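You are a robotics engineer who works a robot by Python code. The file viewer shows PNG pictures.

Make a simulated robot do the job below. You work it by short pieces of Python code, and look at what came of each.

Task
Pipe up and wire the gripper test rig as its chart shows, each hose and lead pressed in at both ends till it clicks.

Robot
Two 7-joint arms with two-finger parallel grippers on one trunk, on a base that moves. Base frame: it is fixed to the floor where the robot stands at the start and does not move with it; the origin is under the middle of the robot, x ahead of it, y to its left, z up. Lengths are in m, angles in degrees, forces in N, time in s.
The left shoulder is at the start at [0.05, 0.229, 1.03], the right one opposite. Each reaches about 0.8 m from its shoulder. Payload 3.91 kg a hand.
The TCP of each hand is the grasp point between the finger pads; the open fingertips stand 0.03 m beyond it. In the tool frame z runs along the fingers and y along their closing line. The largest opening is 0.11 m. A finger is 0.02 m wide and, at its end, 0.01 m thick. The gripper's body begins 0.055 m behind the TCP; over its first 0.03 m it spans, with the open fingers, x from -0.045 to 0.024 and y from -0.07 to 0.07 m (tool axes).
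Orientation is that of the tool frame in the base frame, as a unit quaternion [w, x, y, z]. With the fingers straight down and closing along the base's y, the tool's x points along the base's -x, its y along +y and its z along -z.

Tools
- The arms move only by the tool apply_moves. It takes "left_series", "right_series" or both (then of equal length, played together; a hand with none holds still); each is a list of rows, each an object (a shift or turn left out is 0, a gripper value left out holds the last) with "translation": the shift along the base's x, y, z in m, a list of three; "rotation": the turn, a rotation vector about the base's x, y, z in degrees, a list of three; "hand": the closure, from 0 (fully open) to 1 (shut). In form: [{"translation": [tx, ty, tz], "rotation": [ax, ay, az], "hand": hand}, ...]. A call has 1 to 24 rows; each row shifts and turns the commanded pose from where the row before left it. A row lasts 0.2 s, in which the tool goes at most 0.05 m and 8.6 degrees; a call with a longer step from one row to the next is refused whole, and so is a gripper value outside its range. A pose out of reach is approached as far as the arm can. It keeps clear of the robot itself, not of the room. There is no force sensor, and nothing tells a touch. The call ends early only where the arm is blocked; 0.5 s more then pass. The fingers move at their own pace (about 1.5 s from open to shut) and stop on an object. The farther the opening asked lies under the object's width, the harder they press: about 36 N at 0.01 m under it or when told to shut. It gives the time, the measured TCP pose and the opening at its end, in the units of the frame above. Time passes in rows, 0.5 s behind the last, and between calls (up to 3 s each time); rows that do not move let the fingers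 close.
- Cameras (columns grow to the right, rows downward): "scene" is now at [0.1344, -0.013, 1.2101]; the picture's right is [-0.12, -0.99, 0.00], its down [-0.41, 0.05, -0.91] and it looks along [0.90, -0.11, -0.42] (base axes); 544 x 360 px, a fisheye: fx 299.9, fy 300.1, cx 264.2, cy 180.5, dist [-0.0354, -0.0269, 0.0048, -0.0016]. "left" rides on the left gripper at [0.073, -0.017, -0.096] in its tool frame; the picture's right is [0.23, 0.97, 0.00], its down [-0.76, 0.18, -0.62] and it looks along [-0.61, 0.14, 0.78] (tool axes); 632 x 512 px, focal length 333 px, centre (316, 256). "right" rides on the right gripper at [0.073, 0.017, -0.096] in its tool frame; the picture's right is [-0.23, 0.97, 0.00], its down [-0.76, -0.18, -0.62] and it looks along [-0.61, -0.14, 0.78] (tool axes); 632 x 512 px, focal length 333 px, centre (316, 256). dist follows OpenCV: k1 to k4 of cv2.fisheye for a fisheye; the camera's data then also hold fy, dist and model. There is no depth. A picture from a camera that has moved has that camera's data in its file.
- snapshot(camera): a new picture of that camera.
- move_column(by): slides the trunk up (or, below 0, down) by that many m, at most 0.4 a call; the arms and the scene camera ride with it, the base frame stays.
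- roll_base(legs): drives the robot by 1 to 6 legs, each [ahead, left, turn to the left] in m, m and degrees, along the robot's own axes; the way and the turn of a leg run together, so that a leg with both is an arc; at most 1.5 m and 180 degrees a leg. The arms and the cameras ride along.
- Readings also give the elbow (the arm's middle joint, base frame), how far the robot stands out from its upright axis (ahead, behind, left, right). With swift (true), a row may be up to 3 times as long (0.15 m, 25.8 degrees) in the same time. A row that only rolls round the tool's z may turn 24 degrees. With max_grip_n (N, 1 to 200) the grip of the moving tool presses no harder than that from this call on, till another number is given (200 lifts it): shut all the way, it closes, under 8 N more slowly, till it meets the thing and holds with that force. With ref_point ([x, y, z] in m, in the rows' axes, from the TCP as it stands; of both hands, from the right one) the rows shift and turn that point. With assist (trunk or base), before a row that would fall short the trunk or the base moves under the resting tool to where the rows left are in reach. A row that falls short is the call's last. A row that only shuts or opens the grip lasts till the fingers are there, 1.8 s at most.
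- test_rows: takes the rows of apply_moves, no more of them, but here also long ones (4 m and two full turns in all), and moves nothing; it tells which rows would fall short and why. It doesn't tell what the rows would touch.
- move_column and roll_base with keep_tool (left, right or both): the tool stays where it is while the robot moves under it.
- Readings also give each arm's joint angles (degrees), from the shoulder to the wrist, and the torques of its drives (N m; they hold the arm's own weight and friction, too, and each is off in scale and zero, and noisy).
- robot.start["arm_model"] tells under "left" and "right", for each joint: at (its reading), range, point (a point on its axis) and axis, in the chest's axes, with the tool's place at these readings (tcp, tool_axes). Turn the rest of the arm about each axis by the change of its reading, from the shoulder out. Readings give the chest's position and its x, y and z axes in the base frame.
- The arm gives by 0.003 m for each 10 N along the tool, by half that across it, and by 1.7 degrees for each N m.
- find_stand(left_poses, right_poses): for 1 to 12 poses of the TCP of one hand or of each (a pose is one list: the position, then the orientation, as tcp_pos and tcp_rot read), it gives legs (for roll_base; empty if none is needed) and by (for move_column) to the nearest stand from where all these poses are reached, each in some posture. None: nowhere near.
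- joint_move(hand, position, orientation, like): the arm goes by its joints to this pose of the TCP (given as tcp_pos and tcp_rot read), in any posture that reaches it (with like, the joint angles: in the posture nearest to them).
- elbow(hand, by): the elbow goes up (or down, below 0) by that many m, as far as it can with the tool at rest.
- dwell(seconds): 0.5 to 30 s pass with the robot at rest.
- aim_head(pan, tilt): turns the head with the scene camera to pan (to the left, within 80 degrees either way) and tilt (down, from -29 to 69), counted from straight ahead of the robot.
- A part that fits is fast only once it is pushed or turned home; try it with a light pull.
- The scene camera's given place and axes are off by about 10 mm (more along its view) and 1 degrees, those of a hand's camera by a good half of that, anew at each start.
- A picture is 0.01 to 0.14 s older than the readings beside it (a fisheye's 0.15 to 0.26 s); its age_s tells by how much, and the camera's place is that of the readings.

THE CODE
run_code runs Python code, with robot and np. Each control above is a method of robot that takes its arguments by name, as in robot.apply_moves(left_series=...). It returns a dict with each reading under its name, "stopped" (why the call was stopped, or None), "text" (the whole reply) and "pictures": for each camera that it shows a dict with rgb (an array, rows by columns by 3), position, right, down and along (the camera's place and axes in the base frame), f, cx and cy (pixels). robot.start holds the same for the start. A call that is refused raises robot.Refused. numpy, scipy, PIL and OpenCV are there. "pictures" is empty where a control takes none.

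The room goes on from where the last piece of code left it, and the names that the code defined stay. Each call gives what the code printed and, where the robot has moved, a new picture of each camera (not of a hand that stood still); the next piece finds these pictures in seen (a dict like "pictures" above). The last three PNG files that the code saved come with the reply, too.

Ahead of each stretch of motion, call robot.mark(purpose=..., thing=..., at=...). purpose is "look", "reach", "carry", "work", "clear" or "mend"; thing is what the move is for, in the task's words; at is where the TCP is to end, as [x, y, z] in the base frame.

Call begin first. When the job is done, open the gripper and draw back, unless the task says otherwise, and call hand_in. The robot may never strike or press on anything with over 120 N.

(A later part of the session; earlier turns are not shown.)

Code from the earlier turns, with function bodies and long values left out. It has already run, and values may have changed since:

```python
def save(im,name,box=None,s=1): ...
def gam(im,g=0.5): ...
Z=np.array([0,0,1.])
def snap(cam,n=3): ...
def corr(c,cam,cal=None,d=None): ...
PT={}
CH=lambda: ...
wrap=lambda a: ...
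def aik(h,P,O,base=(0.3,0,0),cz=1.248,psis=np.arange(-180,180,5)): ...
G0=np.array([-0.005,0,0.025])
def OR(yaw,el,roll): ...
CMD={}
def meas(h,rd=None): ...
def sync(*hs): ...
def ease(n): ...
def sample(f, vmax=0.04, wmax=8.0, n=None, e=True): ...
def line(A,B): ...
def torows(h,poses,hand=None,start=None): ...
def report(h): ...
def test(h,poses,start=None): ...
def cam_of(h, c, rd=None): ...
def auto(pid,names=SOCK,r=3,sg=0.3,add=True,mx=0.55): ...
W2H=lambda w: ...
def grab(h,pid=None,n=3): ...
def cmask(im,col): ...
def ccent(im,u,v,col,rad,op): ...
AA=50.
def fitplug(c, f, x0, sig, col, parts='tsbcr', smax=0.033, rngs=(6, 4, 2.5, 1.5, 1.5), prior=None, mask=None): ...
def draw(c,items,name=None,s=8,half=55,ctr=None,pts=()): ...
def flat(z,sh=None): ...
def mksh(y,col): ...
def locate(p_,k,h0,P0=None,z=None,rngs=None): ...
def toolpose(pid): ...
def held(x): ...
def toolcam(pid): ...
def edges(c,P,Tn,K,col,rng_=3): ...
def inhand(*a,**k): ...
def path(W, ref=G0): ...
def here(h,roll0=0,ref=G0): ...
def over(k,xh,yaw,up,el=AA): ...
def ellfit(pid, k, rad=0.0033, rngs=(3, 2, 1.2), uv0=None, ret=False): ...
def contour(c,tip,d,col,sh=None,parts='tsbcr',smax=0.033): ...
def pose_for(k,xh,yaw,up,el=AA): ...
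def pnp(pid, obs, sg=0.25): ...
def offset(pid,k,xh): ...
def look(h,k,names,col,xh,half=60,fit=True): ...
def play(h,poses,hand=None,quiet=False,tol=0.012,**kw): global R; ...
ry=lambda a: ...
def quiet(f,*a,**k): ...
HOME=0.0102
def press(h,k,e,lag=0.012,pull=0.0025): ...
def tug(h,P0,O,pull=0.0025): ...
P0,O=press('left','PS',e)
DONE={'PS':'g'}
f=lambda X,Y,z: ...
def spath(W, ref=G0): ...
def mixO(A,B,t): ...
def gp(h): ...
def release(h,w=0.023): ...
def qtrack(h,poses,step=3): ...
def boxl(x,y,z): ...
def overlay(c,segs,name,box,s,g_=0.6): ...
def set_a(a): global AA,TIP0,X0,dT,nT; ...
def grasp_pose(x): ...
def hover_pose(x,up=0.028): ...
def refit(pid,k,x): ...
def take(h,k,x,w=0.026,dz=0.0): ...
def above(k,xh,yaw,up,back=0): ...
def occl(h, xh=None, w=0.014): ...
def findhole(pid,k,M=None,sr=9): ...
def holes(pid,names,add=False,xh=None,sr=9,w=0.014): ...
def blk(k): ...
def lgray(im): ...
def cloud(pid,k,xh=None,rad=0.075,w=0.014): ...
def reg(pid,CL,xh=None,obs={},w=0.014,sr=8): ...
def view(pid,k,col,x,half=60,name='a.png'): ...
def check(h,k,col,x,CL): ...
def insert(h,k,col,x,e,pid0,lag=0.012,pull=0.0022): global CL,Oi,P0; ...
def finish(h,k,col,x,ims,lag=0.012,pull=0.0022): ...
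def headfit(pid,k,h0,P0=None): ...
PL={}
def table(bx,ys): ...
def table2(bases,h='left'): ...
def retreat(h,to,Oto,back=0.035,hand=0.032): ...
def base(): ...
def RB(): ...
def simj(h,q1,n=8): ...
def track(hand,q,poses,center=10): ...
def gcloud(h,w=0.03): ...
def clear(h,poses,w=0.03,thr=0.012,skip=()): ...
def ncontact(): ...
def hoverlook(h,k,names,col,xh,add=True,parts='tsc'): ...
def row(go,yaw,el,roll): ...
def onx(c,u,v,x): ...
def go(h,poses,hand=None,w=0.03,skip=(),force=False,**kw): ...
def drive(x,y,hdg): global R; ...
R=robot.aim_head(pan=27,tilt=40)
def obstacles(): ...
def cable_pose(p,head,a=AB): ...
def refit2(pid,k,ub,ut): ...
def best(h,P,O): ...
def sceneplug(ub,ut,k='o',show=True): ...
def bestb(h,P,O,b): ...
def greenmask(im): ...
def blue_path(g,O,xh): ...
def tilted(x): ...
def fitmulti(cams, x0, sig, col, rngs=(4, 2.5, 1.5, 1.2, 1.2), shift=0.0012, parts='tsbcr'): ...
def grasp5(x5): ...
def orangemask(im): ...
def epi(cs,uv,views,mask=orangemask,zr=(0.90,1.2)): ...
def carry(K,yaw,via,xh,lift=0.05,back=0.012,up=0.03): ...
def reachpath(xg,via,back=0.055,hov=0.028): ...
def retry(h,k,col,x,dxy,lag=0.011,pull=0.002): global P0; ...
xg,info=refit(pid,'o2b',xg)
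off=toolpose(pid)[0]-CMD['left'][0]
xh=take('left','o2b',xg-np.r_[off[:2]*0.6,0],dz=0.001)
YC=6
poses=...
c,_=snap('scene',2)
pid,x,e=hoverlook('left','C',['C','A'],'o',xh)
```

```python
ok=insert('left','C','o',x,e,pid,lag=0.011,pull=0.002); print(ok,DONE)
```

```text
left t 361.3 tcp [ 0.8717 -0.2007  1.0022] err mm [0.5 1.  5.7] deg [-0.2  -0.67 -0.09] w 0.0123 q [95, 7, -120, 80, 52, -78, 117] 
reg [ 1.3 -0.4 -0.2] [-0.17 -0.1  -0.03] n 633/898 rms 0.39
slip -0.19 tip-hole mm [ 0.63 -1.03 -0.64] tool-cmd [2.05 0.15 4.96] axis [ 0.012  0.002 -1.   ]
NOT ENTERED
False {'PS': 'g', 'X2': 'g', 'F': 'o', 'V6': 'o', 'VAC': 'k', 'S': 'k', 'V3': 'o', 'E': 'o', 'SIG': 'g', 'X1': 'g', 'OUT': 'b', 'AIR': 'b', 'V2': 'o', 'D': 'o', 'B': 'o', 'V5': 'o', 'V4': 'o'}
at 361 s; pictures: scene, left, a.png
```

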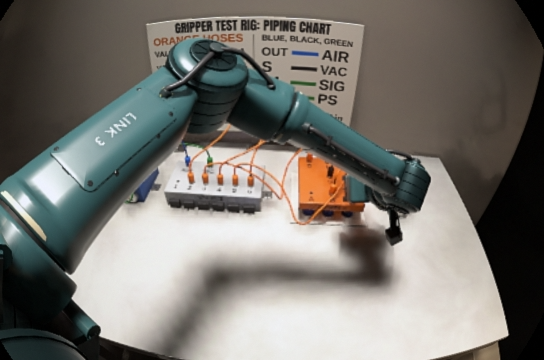

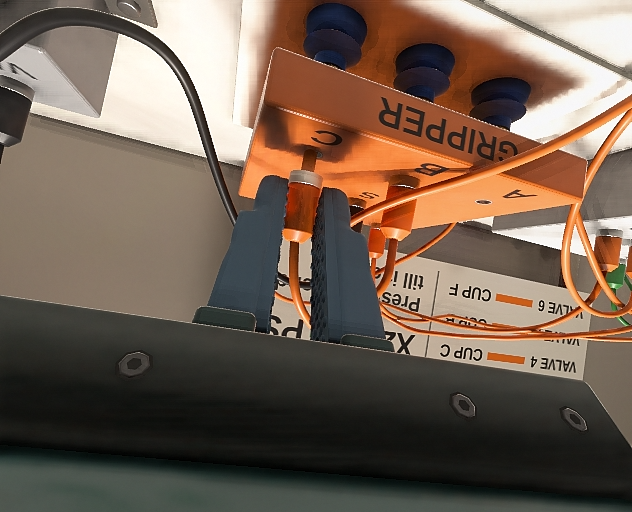

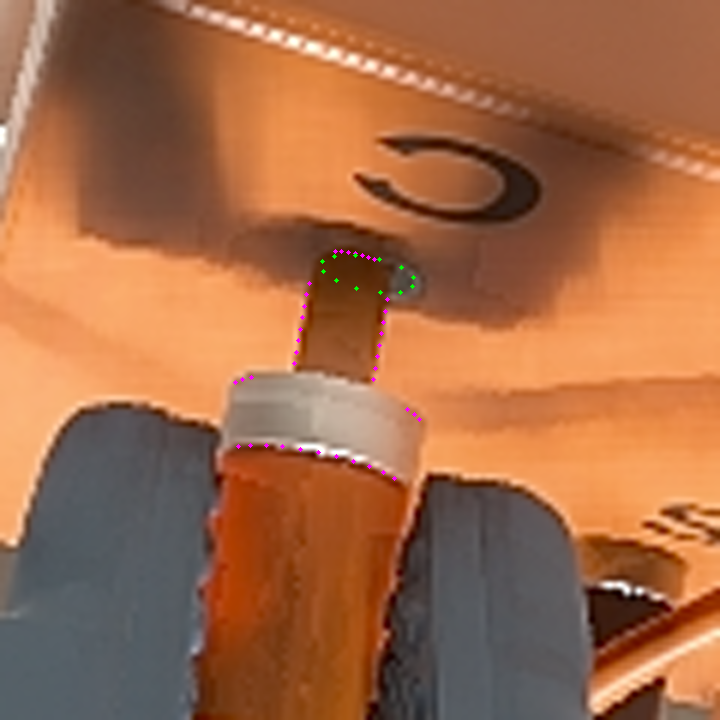

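```python
robot.mark(purpose='mend',thing='line the plug up with cup C again and press it in',at=(P0+[-0.0002,0.0011,-HOME]).tolist())
ok=retry('left','C','o',x,np.array([-0.0003,0.0012])); print(ok)
```

```text
left t 362.5 tcp [ 0.8727 -0.2002  0.9988] err mm [1.8 0.3 2.3] deg [-0.14 -0.67  0.06] w 0.0121 q [95, 7, -120, 80, 52, -78, 117] 
reg [ 1.1  0.1 -0.7] [-0.1  -0.07  0.01] n 563/869 rms 0.37
slip -0.15 tip-hole mm [ 1.6   0.75 -3.92] tool-cmd [3.32 0.57 1.71] axis [ 0.012  0.004 -1.   ]
left t 363.4 tcp [ 0.8732 -0.2006  0.9917] err mm [ 2.3 -0.1 10.9] deg [ 0.17 -1.66  0.42] w 0.012 q [94, 6, -121, 78, 52, -77, 118] 
[3.92, -1.15, 3.22, 1.58, 2.14, 1.5, 0.04]
reg [ 0.4 -0.2 -0.4] [-0.13  0.03 -0.03] n 442/714 rms 0.32
slip -0.20 tip-hole mm [  0.81   0.36 -10.93] tool-cmd [ 2.47 -0.13 10.29] axis [ 0.015  0.007 -1.   ]
left t 364.1 tcp [ 0.8737 -0.2004  0.992 ] err mm [ 2.8  0.1 -1.8] deg [0.01 0.16 0.16] w 0.012 q [95, 7, -121, 79, 52, -77, 117] 
[14.95, -0.43, 7.31, -0.55, -0.26, -0.72, 0.05]
reg [-0.3  0.1 -1.2] [-0.06 -0.1   0.02] n 444/711 rms 0.30
slip -0.22 tip-hole mm [  0.69   0.34 -10.89] tool-cmd [ 2.85 -0.02 -2.38] axis [ 0.002  0.006 -1.   ]
HOLDS
True
at 364 s; pictures: scene, left, a.png
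```

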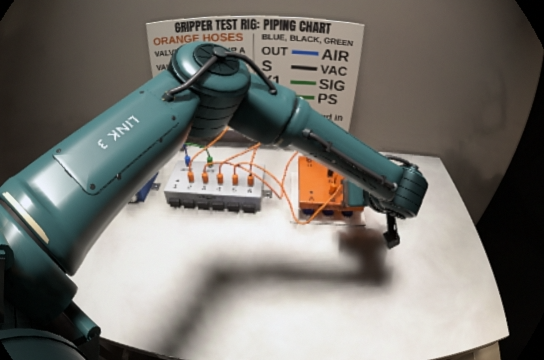

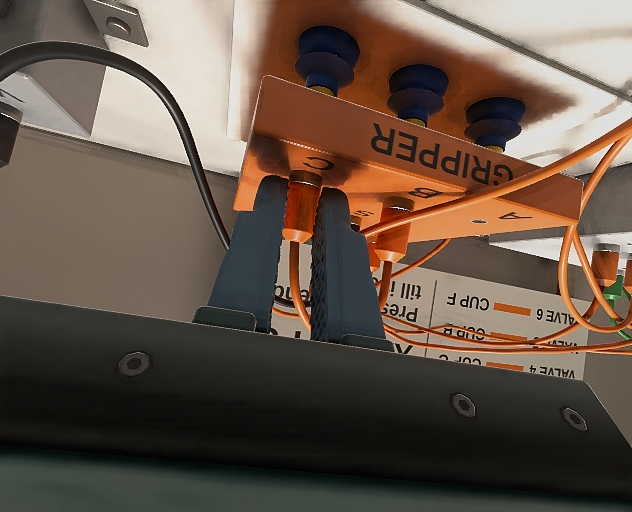

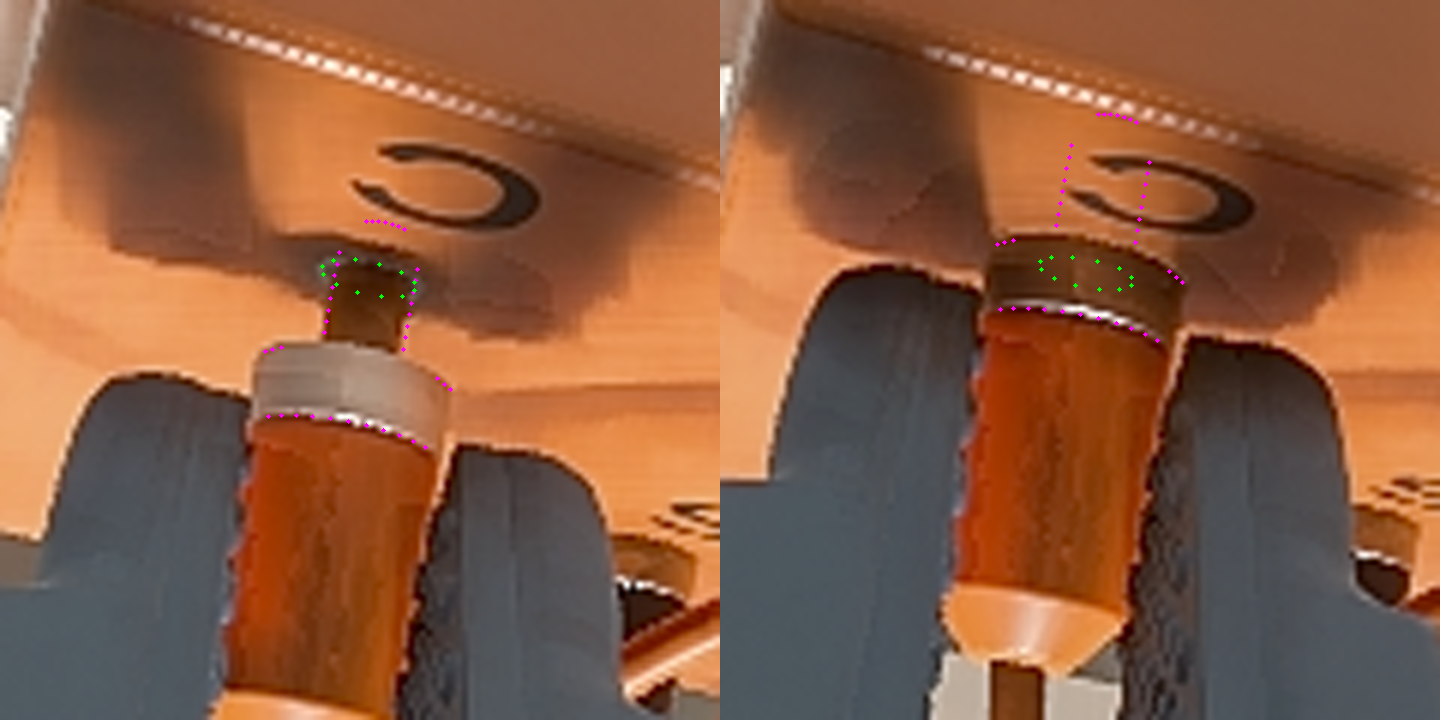

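```python
xg=PL['o6a'].copy(); x_,info=refit('l124','o6a',xg); xg=x_; set_a(45); Ph,Oh=hover_pose(xg); g,O=gp('left'); w0=here('left'); el=90-AA
for sg in(1,-1):
    Wp=[w0,row(g-O[:,2]*0.055+[0,0,0.006],*w0[3:]),[0.80,-0.17,1.07,0,50,sg*15],[0.79,0.0,1.09,-15,66,sg*60],[0.80,0.2,1.08,-20,68,sg*115],[0.805,0.36,1.02,-15,52,sg*168],row(Ph+[0,0,0.025],xg[2],el,sg*179),row(Ph,xg[2],el,sg*180)]
    poses=sample(path(Wp),0.045,wmax=8.4); print(sg,len(poses)); qtrack('left',poses,3); clear('left',poses+[grasp_pose(xg)],0.03)
    ps=poses
    while len(ps)>24: ps=ps[::-2][::-1]
    print(robot.test_rows(left_series=torows('left',ps))['text'])
    print(np.round(min(np.linalg.norm(p[0]-0.19*p[1][:,2]-(CH()+RB()@[0.05,0.229,0])) for p in poses),2))
```

```text
o6a [  0.8057   0.401  -13.101 ] rms 0.31 n 71.7
1 28
([95, 14, -103, 98, 52, -96, 109], 0.0)
([104, 25, -105, 112, 64, -88, 86], 0.0)
([104, 43, -100, 122, 70, -86, 53], 0.0)
([101, 61, -94, 129, 75, -86, 16], 0.0)
([94, 80, -85, 132, 77, -84, -25], 0.0)
([81, 96, -74, 130, 82, -78, -67], 0.0)
([69, 111, -70, 126, 86, -63, -108], 0.0)
([65, 123, -81, 122, 87, -39, -146], 0.0)
([53, 120, -100, 111, 52, 1, -138], 0.0)
([62, 118, -108, 109, 30, -1, -120], 0.0)
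near: {('fing', 'plugC'): (11.7, 0), ('fing', 'table'): (0.3, 28)} of 29
every row is in reach
0.29
-1 25
([93, 15, -101, 99, 51, -97, 120], 0.0)
([98, 36, -95, 118, 65, -91, 133], 0.0)
([95, 63, -87, 129, 74, -88, 140], 0.0)
([86, 85, -77, 132, 78, -83, 146], 0.0)
([76, 102, -70, 129, 84, -74, 152], 0.0)
([73, 114, -76, 126, 85, -60, 162], 0.0)
([87, 123, -95, 122, 82, -48, 170], 0.0068)
([108, 133, -120, 111, 79, -34, 170], 0.0)
([112, 134, -125, 109, 77, -33, 169], 0.0)
near: {('fing', 'plugC'): (11.4, 0), ('fing', 'table'): (0.3, 25)} of 26
every row is in reach
0.28
at 364 s; pictures: scene, a.png
```

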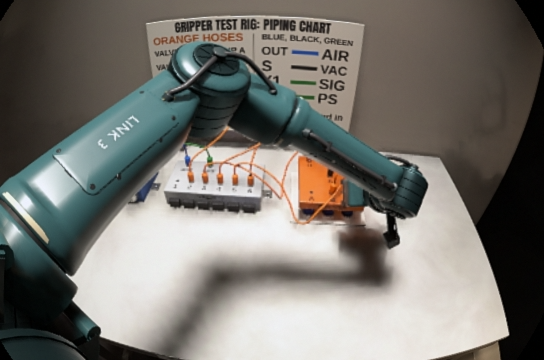

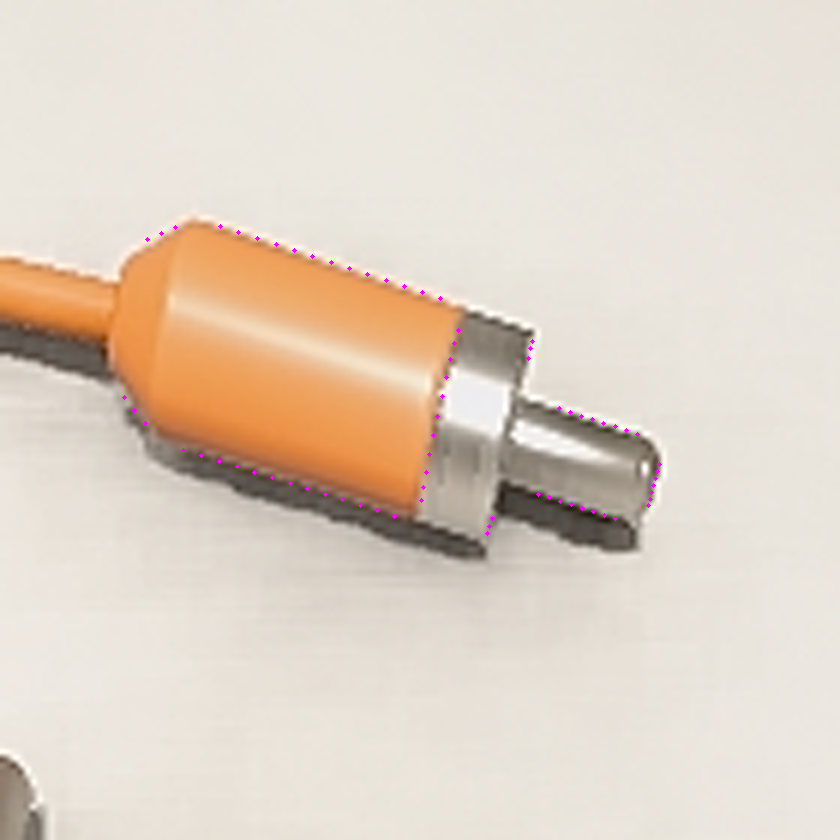

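```python
sg=1
Wp=[w0,row(g-O[:,2]*0.055+[0,0,0.006],*w0[3:]),[0.80,-0.17,1.07,0,50,sg*15],[0.79,0.0,1.09,-15,66,sg*60],[0.80,0.2,1.08,-20,68,sg*115],[0.805,0.36,1.02,-15,52,sg*168],row(Ph+[0,0,0.025],xg[2],el,sg*179),row(Ph,xg[2],el,sg*180)]
poses=sample(path(Wp),0.04,wmax=8.3); print(len(poses))
release('left',0.021)
robot.mark(purpose='reach',thing='plug of the last orange hose (for valve 1 to cup A)',at=grasp_pose(xg)[0].tolist())
play('left',poses,hand=[None,None,None]+[W2H(0.032)]*(len(poses)-3))
pid=grab('left'); xg,info=refit(pid,'o6a',xg); off=toolpose(pid)[0]-CMD['left'][0]; print(off)
```

```text
29
left t 371.9 tcp [0.7934 0.3891 1.0167] err mm [  2.9 -15.4  62.1] deg [-3.    3.61  3.61] w 0.0323 q [64, 124, -96, 115, 89, -16, -172] 
t: 371.9
left_tcp_pos: [0.7934, 0.3891, 1.0167]
left_tcp_rot: [0.059, 0.931, -0.065, 0.355]
left_gripper_width: 0.0323
left_joint angles: [64.1, 124.1, -96.5, 115.4, 89.4, -16.4, -171.7]
left_joint torques: [-0.19, 5.33, 6.46, -0.45, -0.05, 0.68, 0.03]
left_elbow: [0.4179, 0.4661, 1.3146]
left hand out of reach, approached as far as the arm can: row 12 (row 12: joint 7 at its end (1 is at the shoulder); short by 0.007 m and 1.0 degrees)
right_tcp_pos: [0.4091, -0.5952, 1.179]
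right_tcp_rot: [0.275, 0.398, 0.866, -0.125]
right_gripper_width: 0.0323
right_joint angles: [73.5, 111.3, -57.8, 132.0, 79.3, -74.8, 50.2]
right_joint torques: [1.47, 3.06, 5.4, -0.85, -0.46, 0.45, 0.02]
right_elbow: [0.0436, -0.4876, 1.2854]
left joints allow a turn about the tool's z of: [0.0, -360.0]
trunk travel left (down, up): [-0.467, 0.036]
robot x, y, heading: [0.2968, -0.0282, -24.0]
stands out: [0.372, 0.295, 0.638, 0.589]
chest position: [0.2953, -0.0266, 1.2475]
chest axes: [[0.9104, -0.4136, 0.0], [0.4136, 0.9104, 0.0], [0.0, 0.0, 1.0]]
head pan, tilt: [27.0, 40.0]
Traceback (most recent call last):
  File "code208", line 6, in <module>
    play('left',poses,hand=[None,None,None]+[W2H(0.032)]*(len(poses)-3))
    ~~~~^^^^^^^^^^^^^^^^^^^^^^^^^^^^^^^^^^^^^^^^^^^^^^^^^^^^^^^^^^^^^^^^
  File "code46", line 11, in play
    report(h); print(R['text']); raise RuntimeError('stopped')
                                 ^^^^^^^^^^^^^^^^^^^^^^^^^^^^^
RuntimeError: stopped
at 372 s; pictures: scene, left
```

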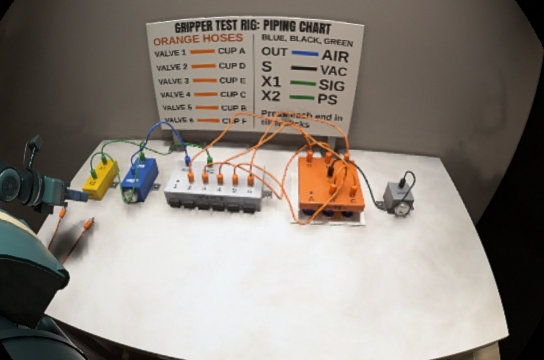

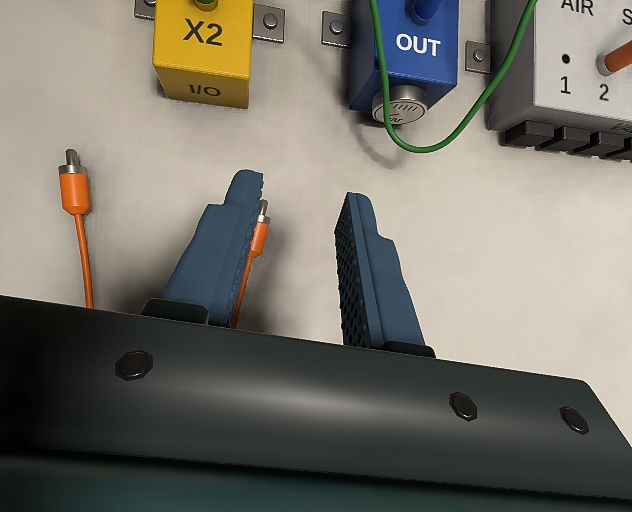

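```python
sync('left'); print(np.round(here('left',180),3))
for nm,(P,O) in(('here',CMD['left']),('grasp',grasp_pose(xg))):
    s=aik('left',P,O,base=base(),psis=np.arange(30,131,10)); s=s[(s[:,1]>-30)]
    print(nm); print(np.round(s).astype(int))
P,O=grasp_pose(xg); ps=sample(line(CMD['left'],(P,O)),0.03); print(robot.test_rows(left_series=torows('left',ps))['text'])
```

```text
[  0.806   0.386   0.995 -13.43   47.827 174.558]
here
[[ -19   28   64  116   56  -88  162   10   30]
 [ -19   28   64  116 -124   88  -18   27   30]
 [ -28   31   63  116   61  -81  167    5   40]
 [ -28   31   63  116 -119   81  -13   28   40]
 [ -36   35   62  116   65  -73  171    1   50]
 [ -36   35   62  116 -115   73   -9   28   50]
 [ 144  145 -118  116   65  -73  171    1   50]
 [ 144  145 -118  116 -115   73   -9    2   50]
 [ -46   39   62  116 -111   65   -5   20   60]
 [ 134  141 -118  116 -111   65   -5    6   60]
 [ -55   43   63  116 -108   57   -2   11   70]
 [ 125  137 -117  116 -108   57   -2   10   70]
 [ 114  133 -115  116 -104   49    1   14   80]
 [ 102  130 -112  116 -101   40    3   17   90]
 [  90  127 -108  116  -98   32    6   20  100]
 [  76  125 -102  116   85  -23 -172    0  110]
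 [  76  125 -102  116  -95   23    8   22  110]
 [  62  124  -96  116   89  -15 -171    1  120]
 [  62  124  -96  116  -91   15    9   23  120]
 [  47  124  -89  116  -83    6    7   23  130]]
grasp
[[ -20   19   62  106   55  -74  143   29   30]
 [ -20   19   62  106 -125   74  -37   38   30]
 [ -27   23   58  106   60  -67  147   25   40]
 [ -27   23   58  106 -120   67  -33   38   40]
 [ -34   27   55  106   64  -60  152   20   50]
 [ -34   27   55  106 -116   60  -28   32   50]
 [ -42   32   52  106   67  -53  156   16   60]
 [ -42   32   52  106 -113   53  -24   24   60]
 [ -49   37   50  106   70  -45  160   12   70]
 [ -49   37   50  106 -110   45  -20   17   70]
 [ 131  143 -130  106   70  -45  160    4   70]
 [ 131  143 -130  106 -110   45  -20    4   70]
 [ -57   42   49  106   73  -37  163    9   80]
 [ -57   42   49  106 -107   37  -17    9   80]
 [ 123  138 -131  106   73  -37  163    9   80]
 [ 123  138 -131  106 -107   37  -17    9   80]
 [ -65   47   49  106   76  -30  167    1   90]
 [ -65   47   49  106 -104   30  -13    1   90]
 [ 115  133 -131  106   76  -30  167    5   90]
 [ 115  133 -131  106 -104   30  -13   14   90]
 [ 106  128 -131  106   78  -22  171    1  100]
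 [ 106  128 -131  106 -102   22   -9   16  100]
 [  96  123 -128  106 -101   14   -3   19  110]
 [  83  118 -124  106 -105    6    7   23  120]
 [  68  114 -116  106  -59   -3  -33   31  130]
 [  68  114 -116  106  121    3  147   25  130]]
every row is in reach
at 372 s; pictures: scene
```

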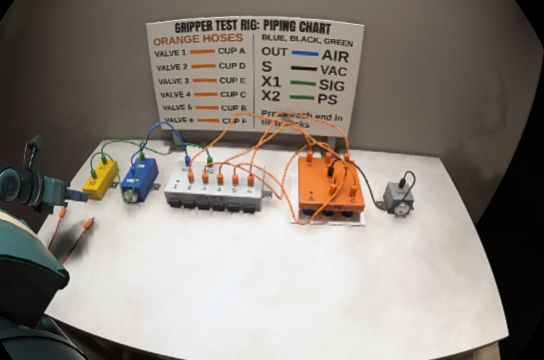

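```python
for nm,(P,O) in(('here',CMD['left']),('hover',(hover_pose(xg)[0]-hover_pose(xg)[1]@G0,hover_pose(xg)[1])),('grasp',grasp_pose(xg))):
    s=aik('left',P,O,base=base(),psis=np.arange(125,171,10)); s=s[(s[:,5]<0)]
    print(nm); print(np.round(s).astype(int))
S=CH()+RB()@[0.05,0.229,0]; P,O=CMD['left']; W_=P-0.19*O[:,2]; u=(W_-S)/np.linalg.norm(W_-S); E=np.array(R['left_elbow']); cen=S+u*((E-S)@u); r_=np.linalg.norm(E-cen)
dn=-Z+u*u[2]; dn/=np.linalg.norm(dn); out=np.cross(u,dn)
print('psi now',np.degrees(np.arctan2((E-cen)@out,(E-cen)@dn)),r_,[(ps_,np.round(cen+r_*(np.cos(np.radians(ps_))*dn+np.sin(np.radians(ps_))*out),3).tolist()) for ps_ in(120,135,145,155)])
```

```text
here
[[  54  124  -92  116   92  -11 -171    1  125]
 [  39  124  -85  116  115   -2  171    1  135]
 [  25  125  -79  116  -96   -7   27   22  145]
 [  11  127  -73  116  -89  -15   25   20  155]
 [  -2  130  -69  116  -85  -24   26   17  165]]
hover
[[  69  119 -112  109   78   -3 -171    1  125]
 [  52  116 -103  109  -81   -5   -6   31  135]
 [  34  115  -92  109  -83  -13    1   32  145]
 [  15  115  -81  109  -81  -21    5   32  155]
 [  -3  117  -72  109  -78  -29    9   30  165]]
grasp
[[  76  116 -120  106   50   -2 -145   27  125]
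 [  59  113 -111  106  -76   -7  -13   34  135]
 [  38  111  -98  106  -79  -14   -4   36  145]
 [  16  111  -83  106  -78  -22    1   36  155]
 [  -5  112  -70  106  -76  -30    5   35  165]]
psi now 118.53464787768763 0.2481403789453831 [(120, [0.421, 0.465, 1.32]), (135, [0.459, 0.448, 1.37]), (145, [0.488, 0.431, 1.397]), (155, [0.52, 0.41, 1.418])]
at 372 s; pictures: none, as the robot has not moved
```

```python
for a in(42,38,35):
    set_a(a); print('a',a)
    for nm,(P,O) in(('hover',(hover_pose(xg)[0]-hover_pose(xg)[1]@G0,hover_pose(xg)[1])),('grasp',grasp_pose(xg))):
        s=aik('left',P,O,base=base(),psis=[115,120,125,130]); s=s[(s[:,5]<0)]
        print(' ',nm,np.round(s).astype(int).tolist())
set_a(38); Ph,Oh=hover_pose(xg); g,O=gp('left')
poses=sample(spath([(g,O),(Ph+[0,-0.004,0.03],mixO(O,Oh,0.7)),(Ph,Oh)]),0.025); qtrack('left',poses+[grasp_pose(xg)],1); print(robot.test_rows(left_series=torows('left',poses+[grasp_pose(xg)]))['text'])
```

```text
a 42
  hover [[58, 117, -104, 109, 79, -3, -167, 5, 130]]
  grasp [[73, 115, -117, 106, 72, -5, -166, 6, 125], [64, 114, -112, 106, 38, -2, -129, 33, 130]]
a 38
  hover []
  grasp [[69, 114, -113, 106, 80, -10, -171, 1, 125], [60, 113, -107, 106, 77, -6, -165, 7, 130]]
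a 35
  hover []
  grasp [[57, 112, -103, 105, 84, -10, -171, 1, 130]]
([61, 123, -96, 114, 91, -14, -170], 0.0148)
([61, 121, -99, 112, 91, -14, -170], 0.0288)
([55, 118, -99, 110, 90, -9, -170], 0.0263)
([40, 116, -91, 109, 90, -1, -170], 0.0057)
([48, 112, -100, 106, 47, -2, -132], 0.0)
([48, 112, -100, 106, 47, -2, -132], 0.0)
left hand would fall short: row 1, 2 (row 1: joint 7 at its end (1 is at the shoulder); short by 0.004 m and 1.0 degrees; another posture of the arm reaches the last pose; with assist the robot looks for a place from which the rows are in reach)
at 372 s; pictures: scene
```

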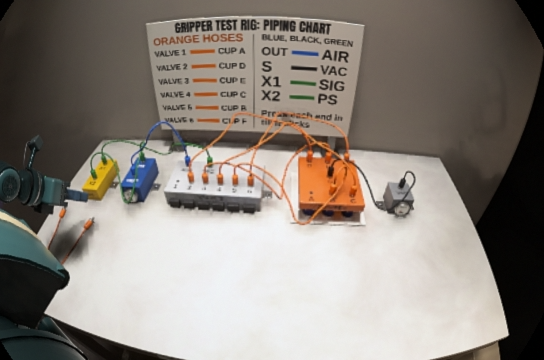

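```python
set_a(45); w0=here('left',180)
for dy_,ro in((10,170),(15,165),(-10,165)):
    O=OR(w0[3]+dy_,45,ro); P=np.array([0.80,0.40,0.985])-O@G0
    s=aik('left',P,O,base=base(),psis=np.arange(110,156,5)); s=s[(s[:,5]<0)]
    print(dy_,ro); print(np.round(s).astype(int))
```

```text
10 170
[[  79  127 -108  118   57  -22 -137   20  110]
 [  73  126 -105  118   53  -18 -130   21  115]
 [  66  125 -102  118   46  -15 -120   22  120]
 [  58  124  -98  118   35  -12 -106   23  125]
 [  51  124  -95  118   17  -10  -85   23  130]
 [  43  123  -91  118   -5  -10  -60   24  135]
 [  35  124  -87  118  -26  -11  -36   23  140]
 [  28  124  -83  118  -41  -13  -19   23  145]
 [  20  125  -80  118  -50  -16   -7   22  150]
 [  13  125  -77  118  -55  -20    2   22  155]]
15 165
[[  79  126 -108  121   46  -25 -117   21  110]
 [  72  125 -104  121   41  -22 -109   22  115]
 [  65  124 -101  121   34  -20  -99   23  120]
 [  57  124  -97  121   25  -18  -87   23  125]
 [  50  123  -93  121   14  -16  -73   23  130]
 [  42  123  -90  121    1  -15  -57   23  135]
 [  34  123  -86  121  -13  -16  -40   23  140]
 [  26  124  -82  121  -24  -17  -26   23  145]
 [  19  125  -78  121  -33  -19  -13   22  150]
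 [  11  126  -75  121  -40  -22   -3   21  155]]
-10 165
[[  81  126 -107  108  119  -24  153   19  110]
 [  74  125 -105  108  127  -21  148   22  115]
 [  67  124 -102  108  138  -18  139   23  120]
 [  60  123  -99  108  152  -15  128   12  125]
 [  38  122  -90  108 -153  -15   80   11  140]
 [  31  122  -87  108 -139  -18   68   25  145]
 [  23  123  -84  108 -128  -21   59   24  150]
 [  16  123  -81  108 -119  -24   53   24  155]]
at 372 s; pictures: none, as the robot has not moved
```

```python
pid=grab('left'); xb6,info=refit2(pid,'o6b',(75,193),(71,153))
for nm,xx in(('o6a+10',xg+[0,0,10]),('o6b',xb6)):
    Ph,Oh=hover_pose(xx)
    for n2,(P,O) in(('hover',(Ph-Oh@G0,Oh)),('grasp',grasp_pose(xx))):
        s=aik('left',P,O,base=base(),psis=[110,115,120,125,130]); s=s[(s[:,5]<0)]
        print(nm,n2,np.round(s).astype(int).tolist())
```

```text
o6b [0.829  0.5053 6.9954] rms 0.21 n 68.3
o6a+10 hover [[89, 124, -121, 114, 44, -19, -138, 23, 110], [82, 121, -119, 114, 37, -17, -128, 26, 115], [75, 120, -115, 114, 26, -15, -114, 27, 120], [67, 118, -111, 114, 12, -13, -98, 29, 125], [59, 117, -106, 114, -3, -13, -79, 30, 130]]
o6a+10 grasp [[95, 122, -129, 110, 37, -18, -134, 18, 110], [89, 120, -127, 110, 28, -16, -122, 20, 115], [82, 118, -124, 110, 17, -14, -107, 23, 120], [74, 115, -120, 110, 2, -13, -90, 27, 125], [66, 114, -115, 110, -12, -14, -72, 32, 130]]
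o6b hover [[92, 121, -120, 96, 67, -18, -157, 15, 110], [85, 119, -118, 96, 65, -14, -151, 21, 115], [78, 118, -116, 96, 60, -11, -143, 29, 120], [71, 116, -112, 96, 50, -8, -129, 31, 125], [63, 115, -108, 96, 27, -5, -102, 32, 130]]
o6b grasp [[98, 120, -128, 93, 63, -15, -155, 17, 110], [92, 118, -126, 93, 59, -12, -147, 21, 115], [86, 116, -124, 93, 51, -9, -136, 23, 120], [78, 114, -121, 93, 35, -7, -116, 26, 125], [70, 112, -117, 93, 5, -5, -83, 30, 130]]
at 372 s; pictures: a.png
```

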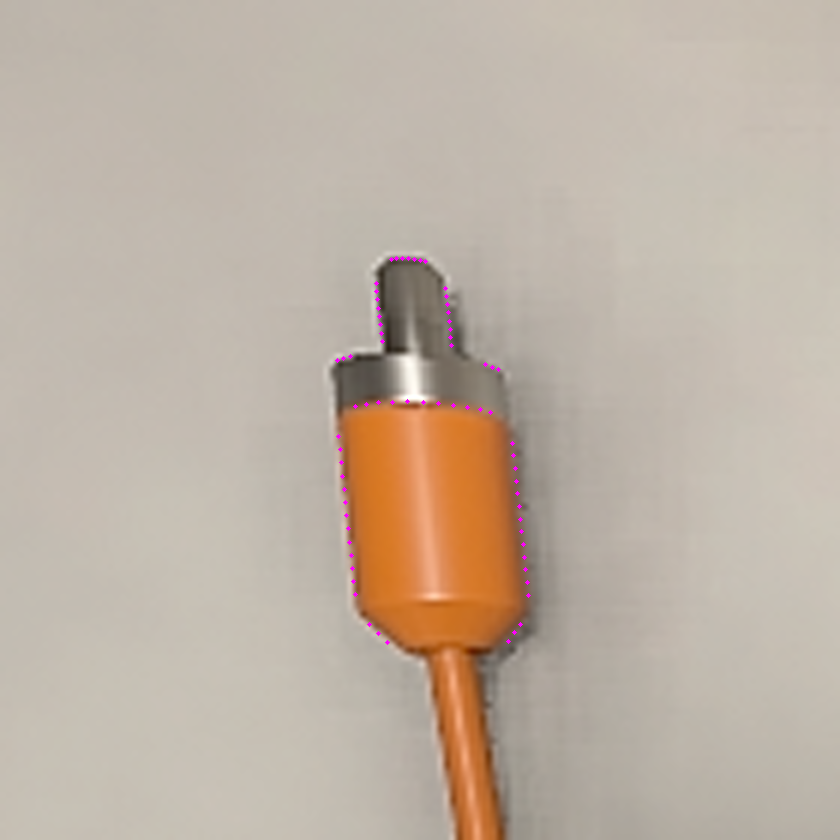

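```python
xt=xg+[0,0,8]; Ph,Oh=hover_pose(xt); w0=here('left',180)
Wp=[w0,[0.805,0.395,0.975,xt[2]-1,45.5,176],row(Ph,xt[2],45,180)]
poses=sample(path(Wp),0.02,wmax=4); qtrack('left',poses,1); t=robot.test_rows(left_series=torows('left',poses+sample(line(poses[-1],grasp_pose(xt)),0.013))); print(t['text'])
if 'every row' in t['text']:
    robot.mark(purpose='reach',thing='plug of the last orange hose (for valve 1 to cup A)',at=grasp_pose(xt)[0].tolist())
    play('left',poses)
    pid=grab('left'); xg,info=refit(pid,'o6a',xg); off=toolpose(pid)[0]-CMD['left'][0]; print(off)
```

```text
([42, 123, -87, 116, 60, -3, -134], 0.0)
([53, 122, -95, 117, 39, -8, -115], 0.0)
([58, 121, -101, 116, 23, -10, -103], 0.0)
([62, 119, -106, 114, 11, -10, -94], 0.0)
([62, 117, -108, 113, 2, -10, -87], 0.0)
([62, 117, -108, 113, 2, -10, -87], 0.0)
every row is in reach
left t 373.4 tcp [0.7898 0.4027 0.954 ] err mm [-0.3  0.3 -0.6] deg [-0.23  0.04 -0.33] w 0.0323 q [82, 122, -118, 113, 44, -14, -136] 
o6a [  0.8056   0.4007 -12.9027] rms 0.22 n 70.8
[-0.0003 -0.     -0.0007]
at 373 s; pictures: scene, left, a.png
```

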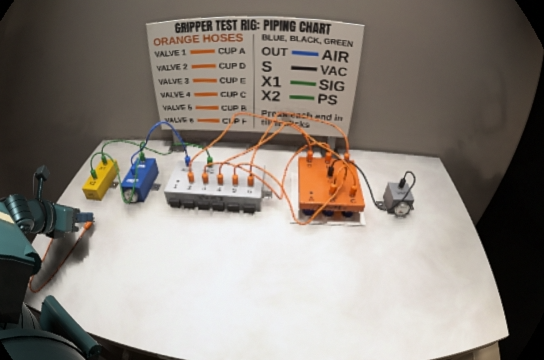

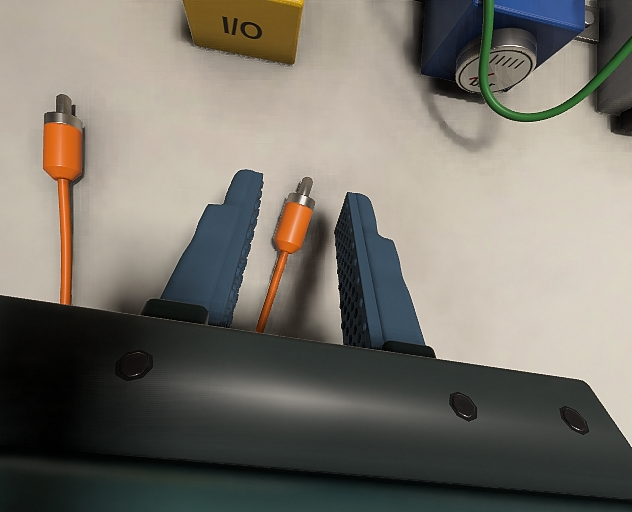

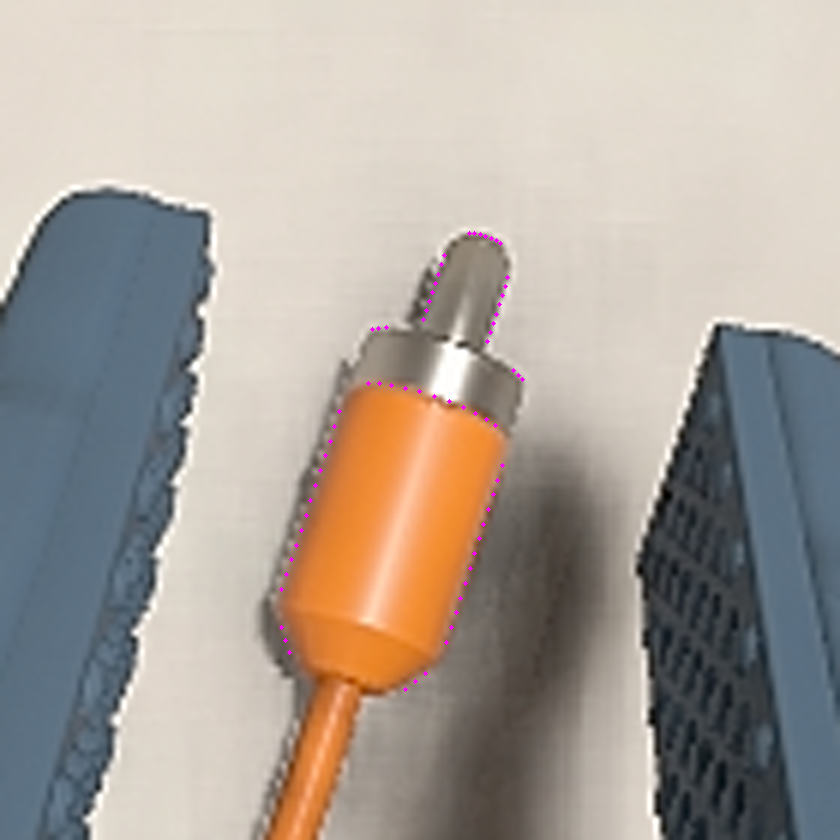

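```python
xh=take('left','o6a',xg+[0,0,6],dz=0.001); print(xh,ncontact()); xh[2]=0.5*(xh[2]+ncontact())
w0=here('left',180); Y1=-3; g1_,O1=above('V1',xh,Y1,0.022,0.025); g2_,O2=above('V1',xh,Y1,0.004)
Wp=[w0,[0.806,0.395,0.955,w0[3]+3,47,172],[0.81,0.34,1.04,-2,58,125],[0.835,0.25,1.065,-8,58,60],[0.875,0.198,1.025,-4,47,8],row(g1_,Y1,AA,0),row(g2_,Y1,AA,0)]
poses=sample(path(Wp),0.04,wmax=8.3); print(len(poses)); qtrack('left',poses,3); clear('left',poses+[(poses[-1][0]-[0,0,0.015],poses[-1][1])],0.0125)
print(np.round(min(np.linalg.norm(p[0]-0.19*p[1][:,2]-(CH()+RB()@[0.05,0.229,0])) for p in poses),2))
```

```text
left t 375.3 tcp [0.7894 0.4036 0.9286] err mm [-0.7  1.   1. ] deg [-0.1  -0.26 -0.08] w 0.0124 q [87, 120, -125, 109, 39, -12, -135] 
l166 in hand d,y,n mm [ 43.48   0.2  -23.35] yaw,pitch [-0.09 -0.18] rms 0.19 40.0
nominal [ 42.1   0.  -21.6]
[ 0.0435  0.0002 -0.0234 -0.085  -0.183 ] -0.02268929650063132
25
([42, 121, -86, 118, 36, -12, -92], 0.0)
([18, 130, -63, 121, 67, -11, -84], 0.0)
([38, 125, -64, 124, 78, -32, -74], 0.0)
([50, 118, -64, 127, 76, -45, -47], 0.0)
([53, 111, -62, 127, 74, -52, -19], 0.0)
([52, 106, -61, 129, 65, -54, 14], 0.0)
([49, 100, -63, 130, 48, -54, 50], 0.0)
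([44, 87, -64, 118, 33, -53, 76], 0.0)
([43, 84, -63, 114, 32, -52, 74], 0.0)
near: {('fing', 'plugV2'): (11.3, 25), ('fing', 'V'): (4.2, 25)} of 26
0.3
at 375 s; pictures: scene, left, a.png
```

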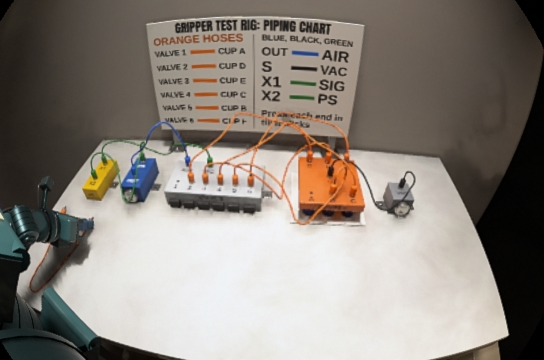

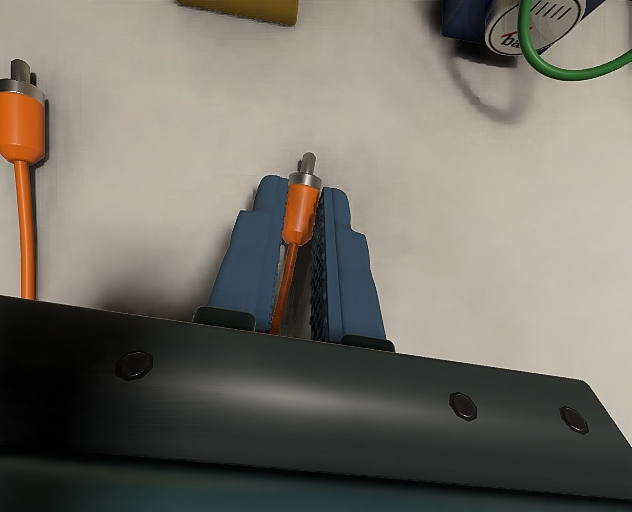

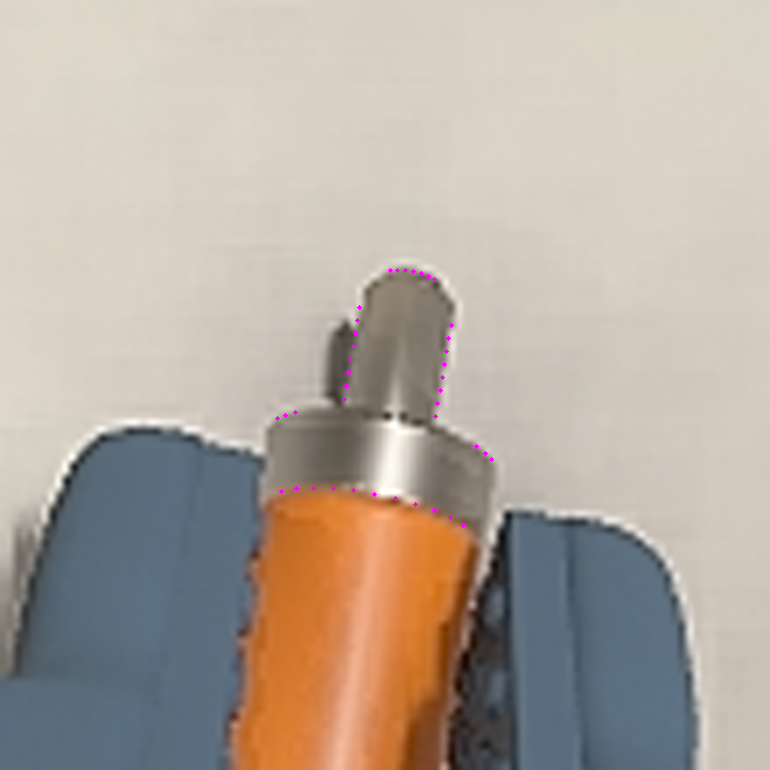

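```python
print(robot.test_rows(left_series=torows('left',poses[:24]))['text'])
robot.mark(purpose='carry',thing='orange hose plug to valve 1',at=poses[-1][0].tolist())
go('left',poses,w=0.0125)
pid,x,e=hoverlook('left','V1',['V1'],'o',xh)
```

```text
every row is in reach
q [52, 116, -64, 127, 75, -48, -38] [43, 84, -63, 114, 32, -52, 74] max err 0.0
near: {('fing', 'plugV2'): (11.7, 24)} of 25
left t 381.4 tcp [0.9111 0.1896 0.9904] err mm [-0.9 -2.  -1.6] deg [ 0.23  0.07 -0.25] w 0.0123 q [81, 84, -105, 114, 31, -50, 79] 
l167 in hand d,y,n mm [ 43.27   0.58 -23.01] yaw,pitch [ 0.66 -0.15] rms 0.23 36.4
l167 V1:d[-0.2, -0.9] sc0.63 rms0.27 n26
dp [0.1 0.1 0.3] {'V1': [0.0, 0.0]}
tip-hole mm [-0.57 -0.85  3.36] tool-cmd [-0.56 -1.32 -0.86] axis [ 0.003  0.016 -1.   ]
at 381 s; pictures: scene, left, a.png
```

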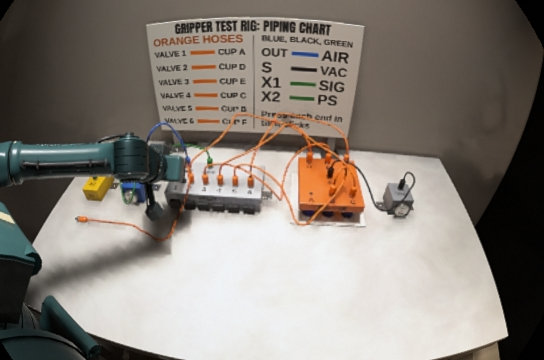

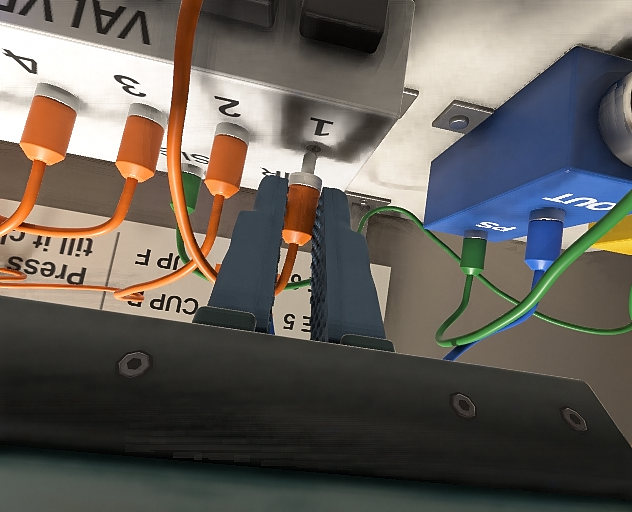

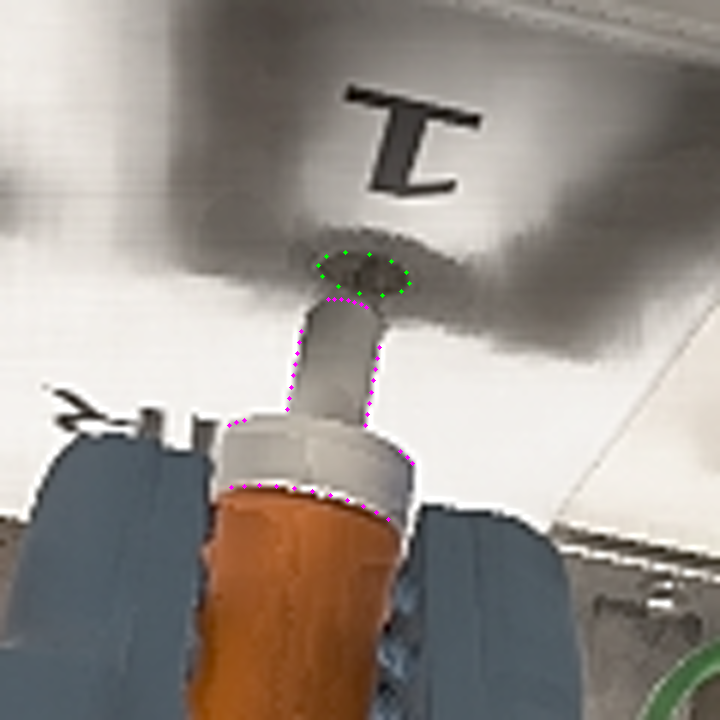

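```python
ok=insert('left','V1','o',x,e,pid,lag=0.011,pull=0.002); print(ok,DONE)
```

```text
left t 382.7 tcp [0.9125 0.1909 0.9822] err mm [-0.  -1.5 -1. ] deg [ 0.13 -0.13 -0.04] w 0.0123 q [80, 84, -105, 113, 30, -49, 81] 
reg [0.5 0.3 0.4] [-0.03  0.08  0.12] n 690/979 rms 0.29
slip -0.09 tip-hole mm [ 0.8   0.02 -4.54] tool-cmd [ 0.33 -1.34  0.05] axis [ 0.001  0.015 -1.   ]
left t 383.5 tcp [0.9133 0.1909 0.977 ] err mm [ 0.8 -1.5  9.5] deg [-0.11 -1.33  0.13] w 0.0123 q [79, 83, -105, 112, 28, -48, 83] 
[-0.73, 1.07, 0.48, 0.79, 1.34, -0.02, 0.05]
reg [-1.2 -0.1 -0.2] [0.03 0.03 0.07] n 646/859 rms 0.31
slip -0.12 tip-hole mm [  0.55   0.17 -10.77] tool-cmd [-0.33 -1.13  9.27] axis [ 0.01   0.011 -1.   ]
left t 384.1 tcp [0.9135 0.191  0.9772] err mm [ 1.  -1.4 -3.3] deg [-0.17  0.08 -0.17] w 0.0123 q [79, 83, -105, 113, 28, -48, 82] 
[7.29, 4.18, 7.43, 1.23, -0.33, -0.36, -0.03]
reg [-1.2 -0.3 -0. ] [ 0.05 -0.02  0.19] n 654/856 rms 0.32
slip -0.13 tip-hole mm [  0.22   0.3  -10.67] tool-cmd [-0.37 -0.95 -3.47] axis [ 0.004  0.011 -1.   ]
HOLDS
True {'PS': 'g', 'X2': 'g', 'F': 'o', 'V6': 'o', 'VAC': 'k', 'S': 'k', 'V3': 'o', 'E': 'o', 'SIG': 'g', 'X1': 'g', 'OUT': 'b', 'AIR': 'b', 'V2': 'o', 'D': 'o', 'B': 'o', 'V5': 'o', 'V4': 'o', 'C': 'o', 'V1': 'o'}
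at 384 s; pictures: scene, left, a.png
```

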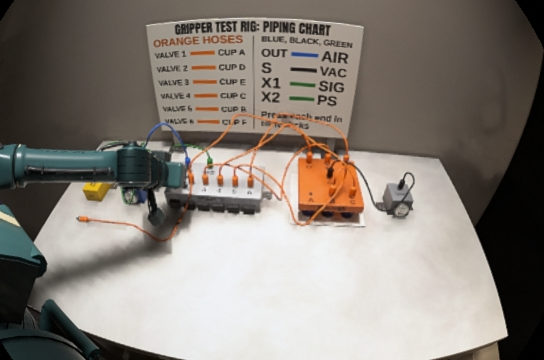

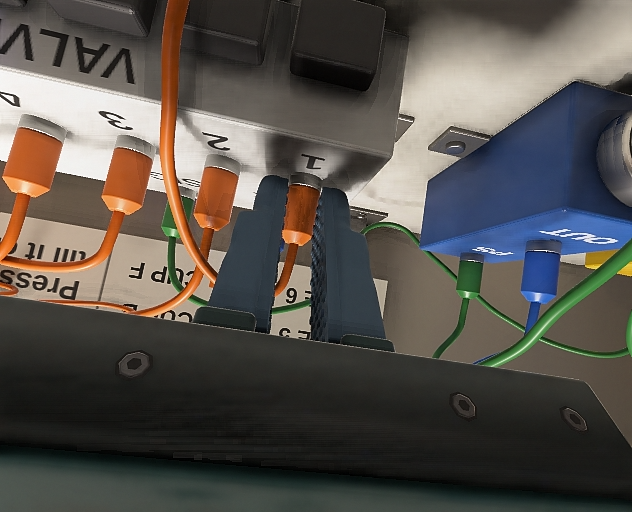

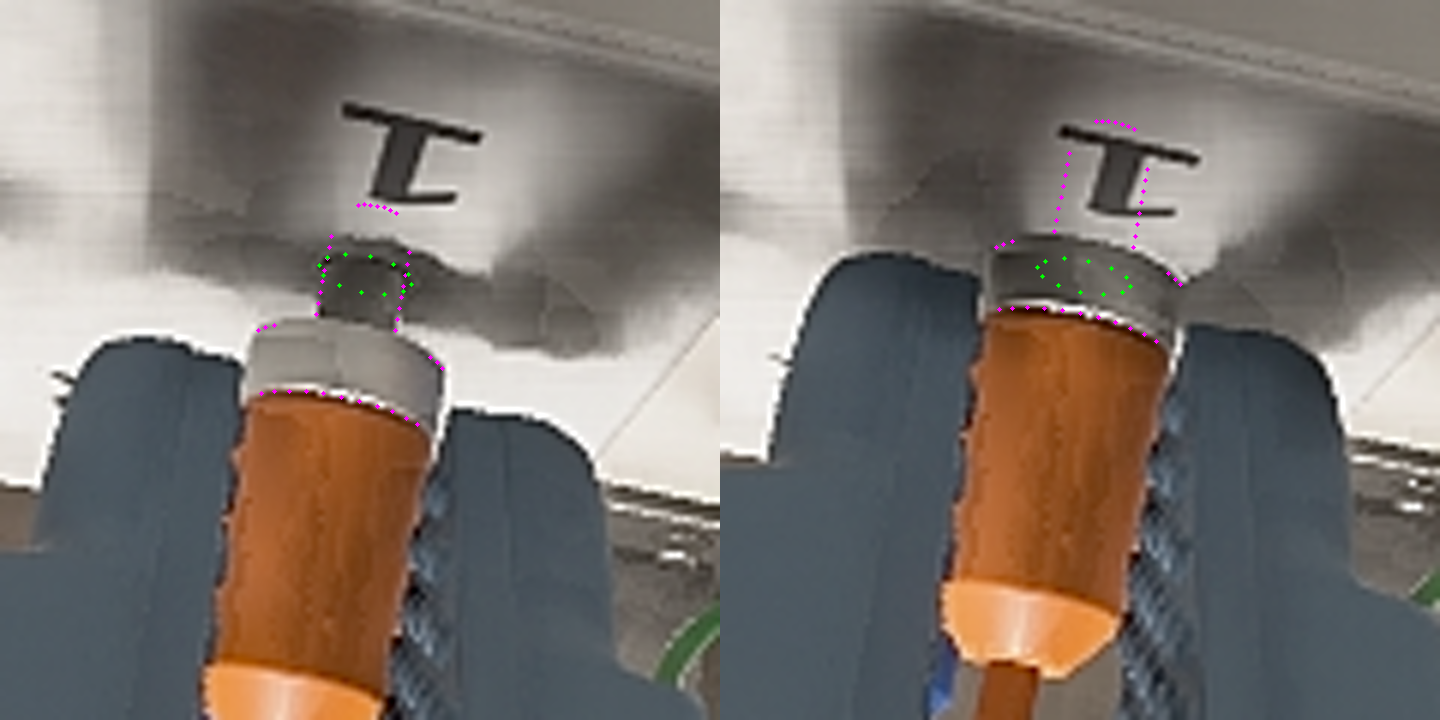

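```python
xg=sceneplug((84.5,219.5),(76,218),'o',True)
set_a(44); poses=reachpath(xg,[(0.845,0.25,1.06,0.25),(0.815,0.39,1.03,0.75)])
```

```text
init [0.8268 0.4257 0.905 ] 88.2 fit [ 0.8264  0.425  91.2609] 0.28 70.0
18
([64, 95, -78, 127, 45, -59, 64], 0.0)
([59, 103, -63, 125, 70, -68, 28], 0.0)
([48, 105, -53, 118, 78, -77, 1], 0.0)
([28, 106, -41, 111, 78, -82, -20], 0.0)
([-4, 106, -22, 104, 72, -83, -34], 0.0)
([-49, 115, 1, 96, 71, -73, -34], 0.0)
([-49, 115, 1, 96, 71, -73, -34], 0.0)
near: {('fing', 'plugV2'): (7.4, 0), ('fing', 'plugV1'): (9.9, 0), ('fing', 'table'): (0.3, 18)} of 19
every row is in reach
[  85   81 -119   93   54  -87  -41   28  115]
at 384 s; pictures: scene, a.png
```

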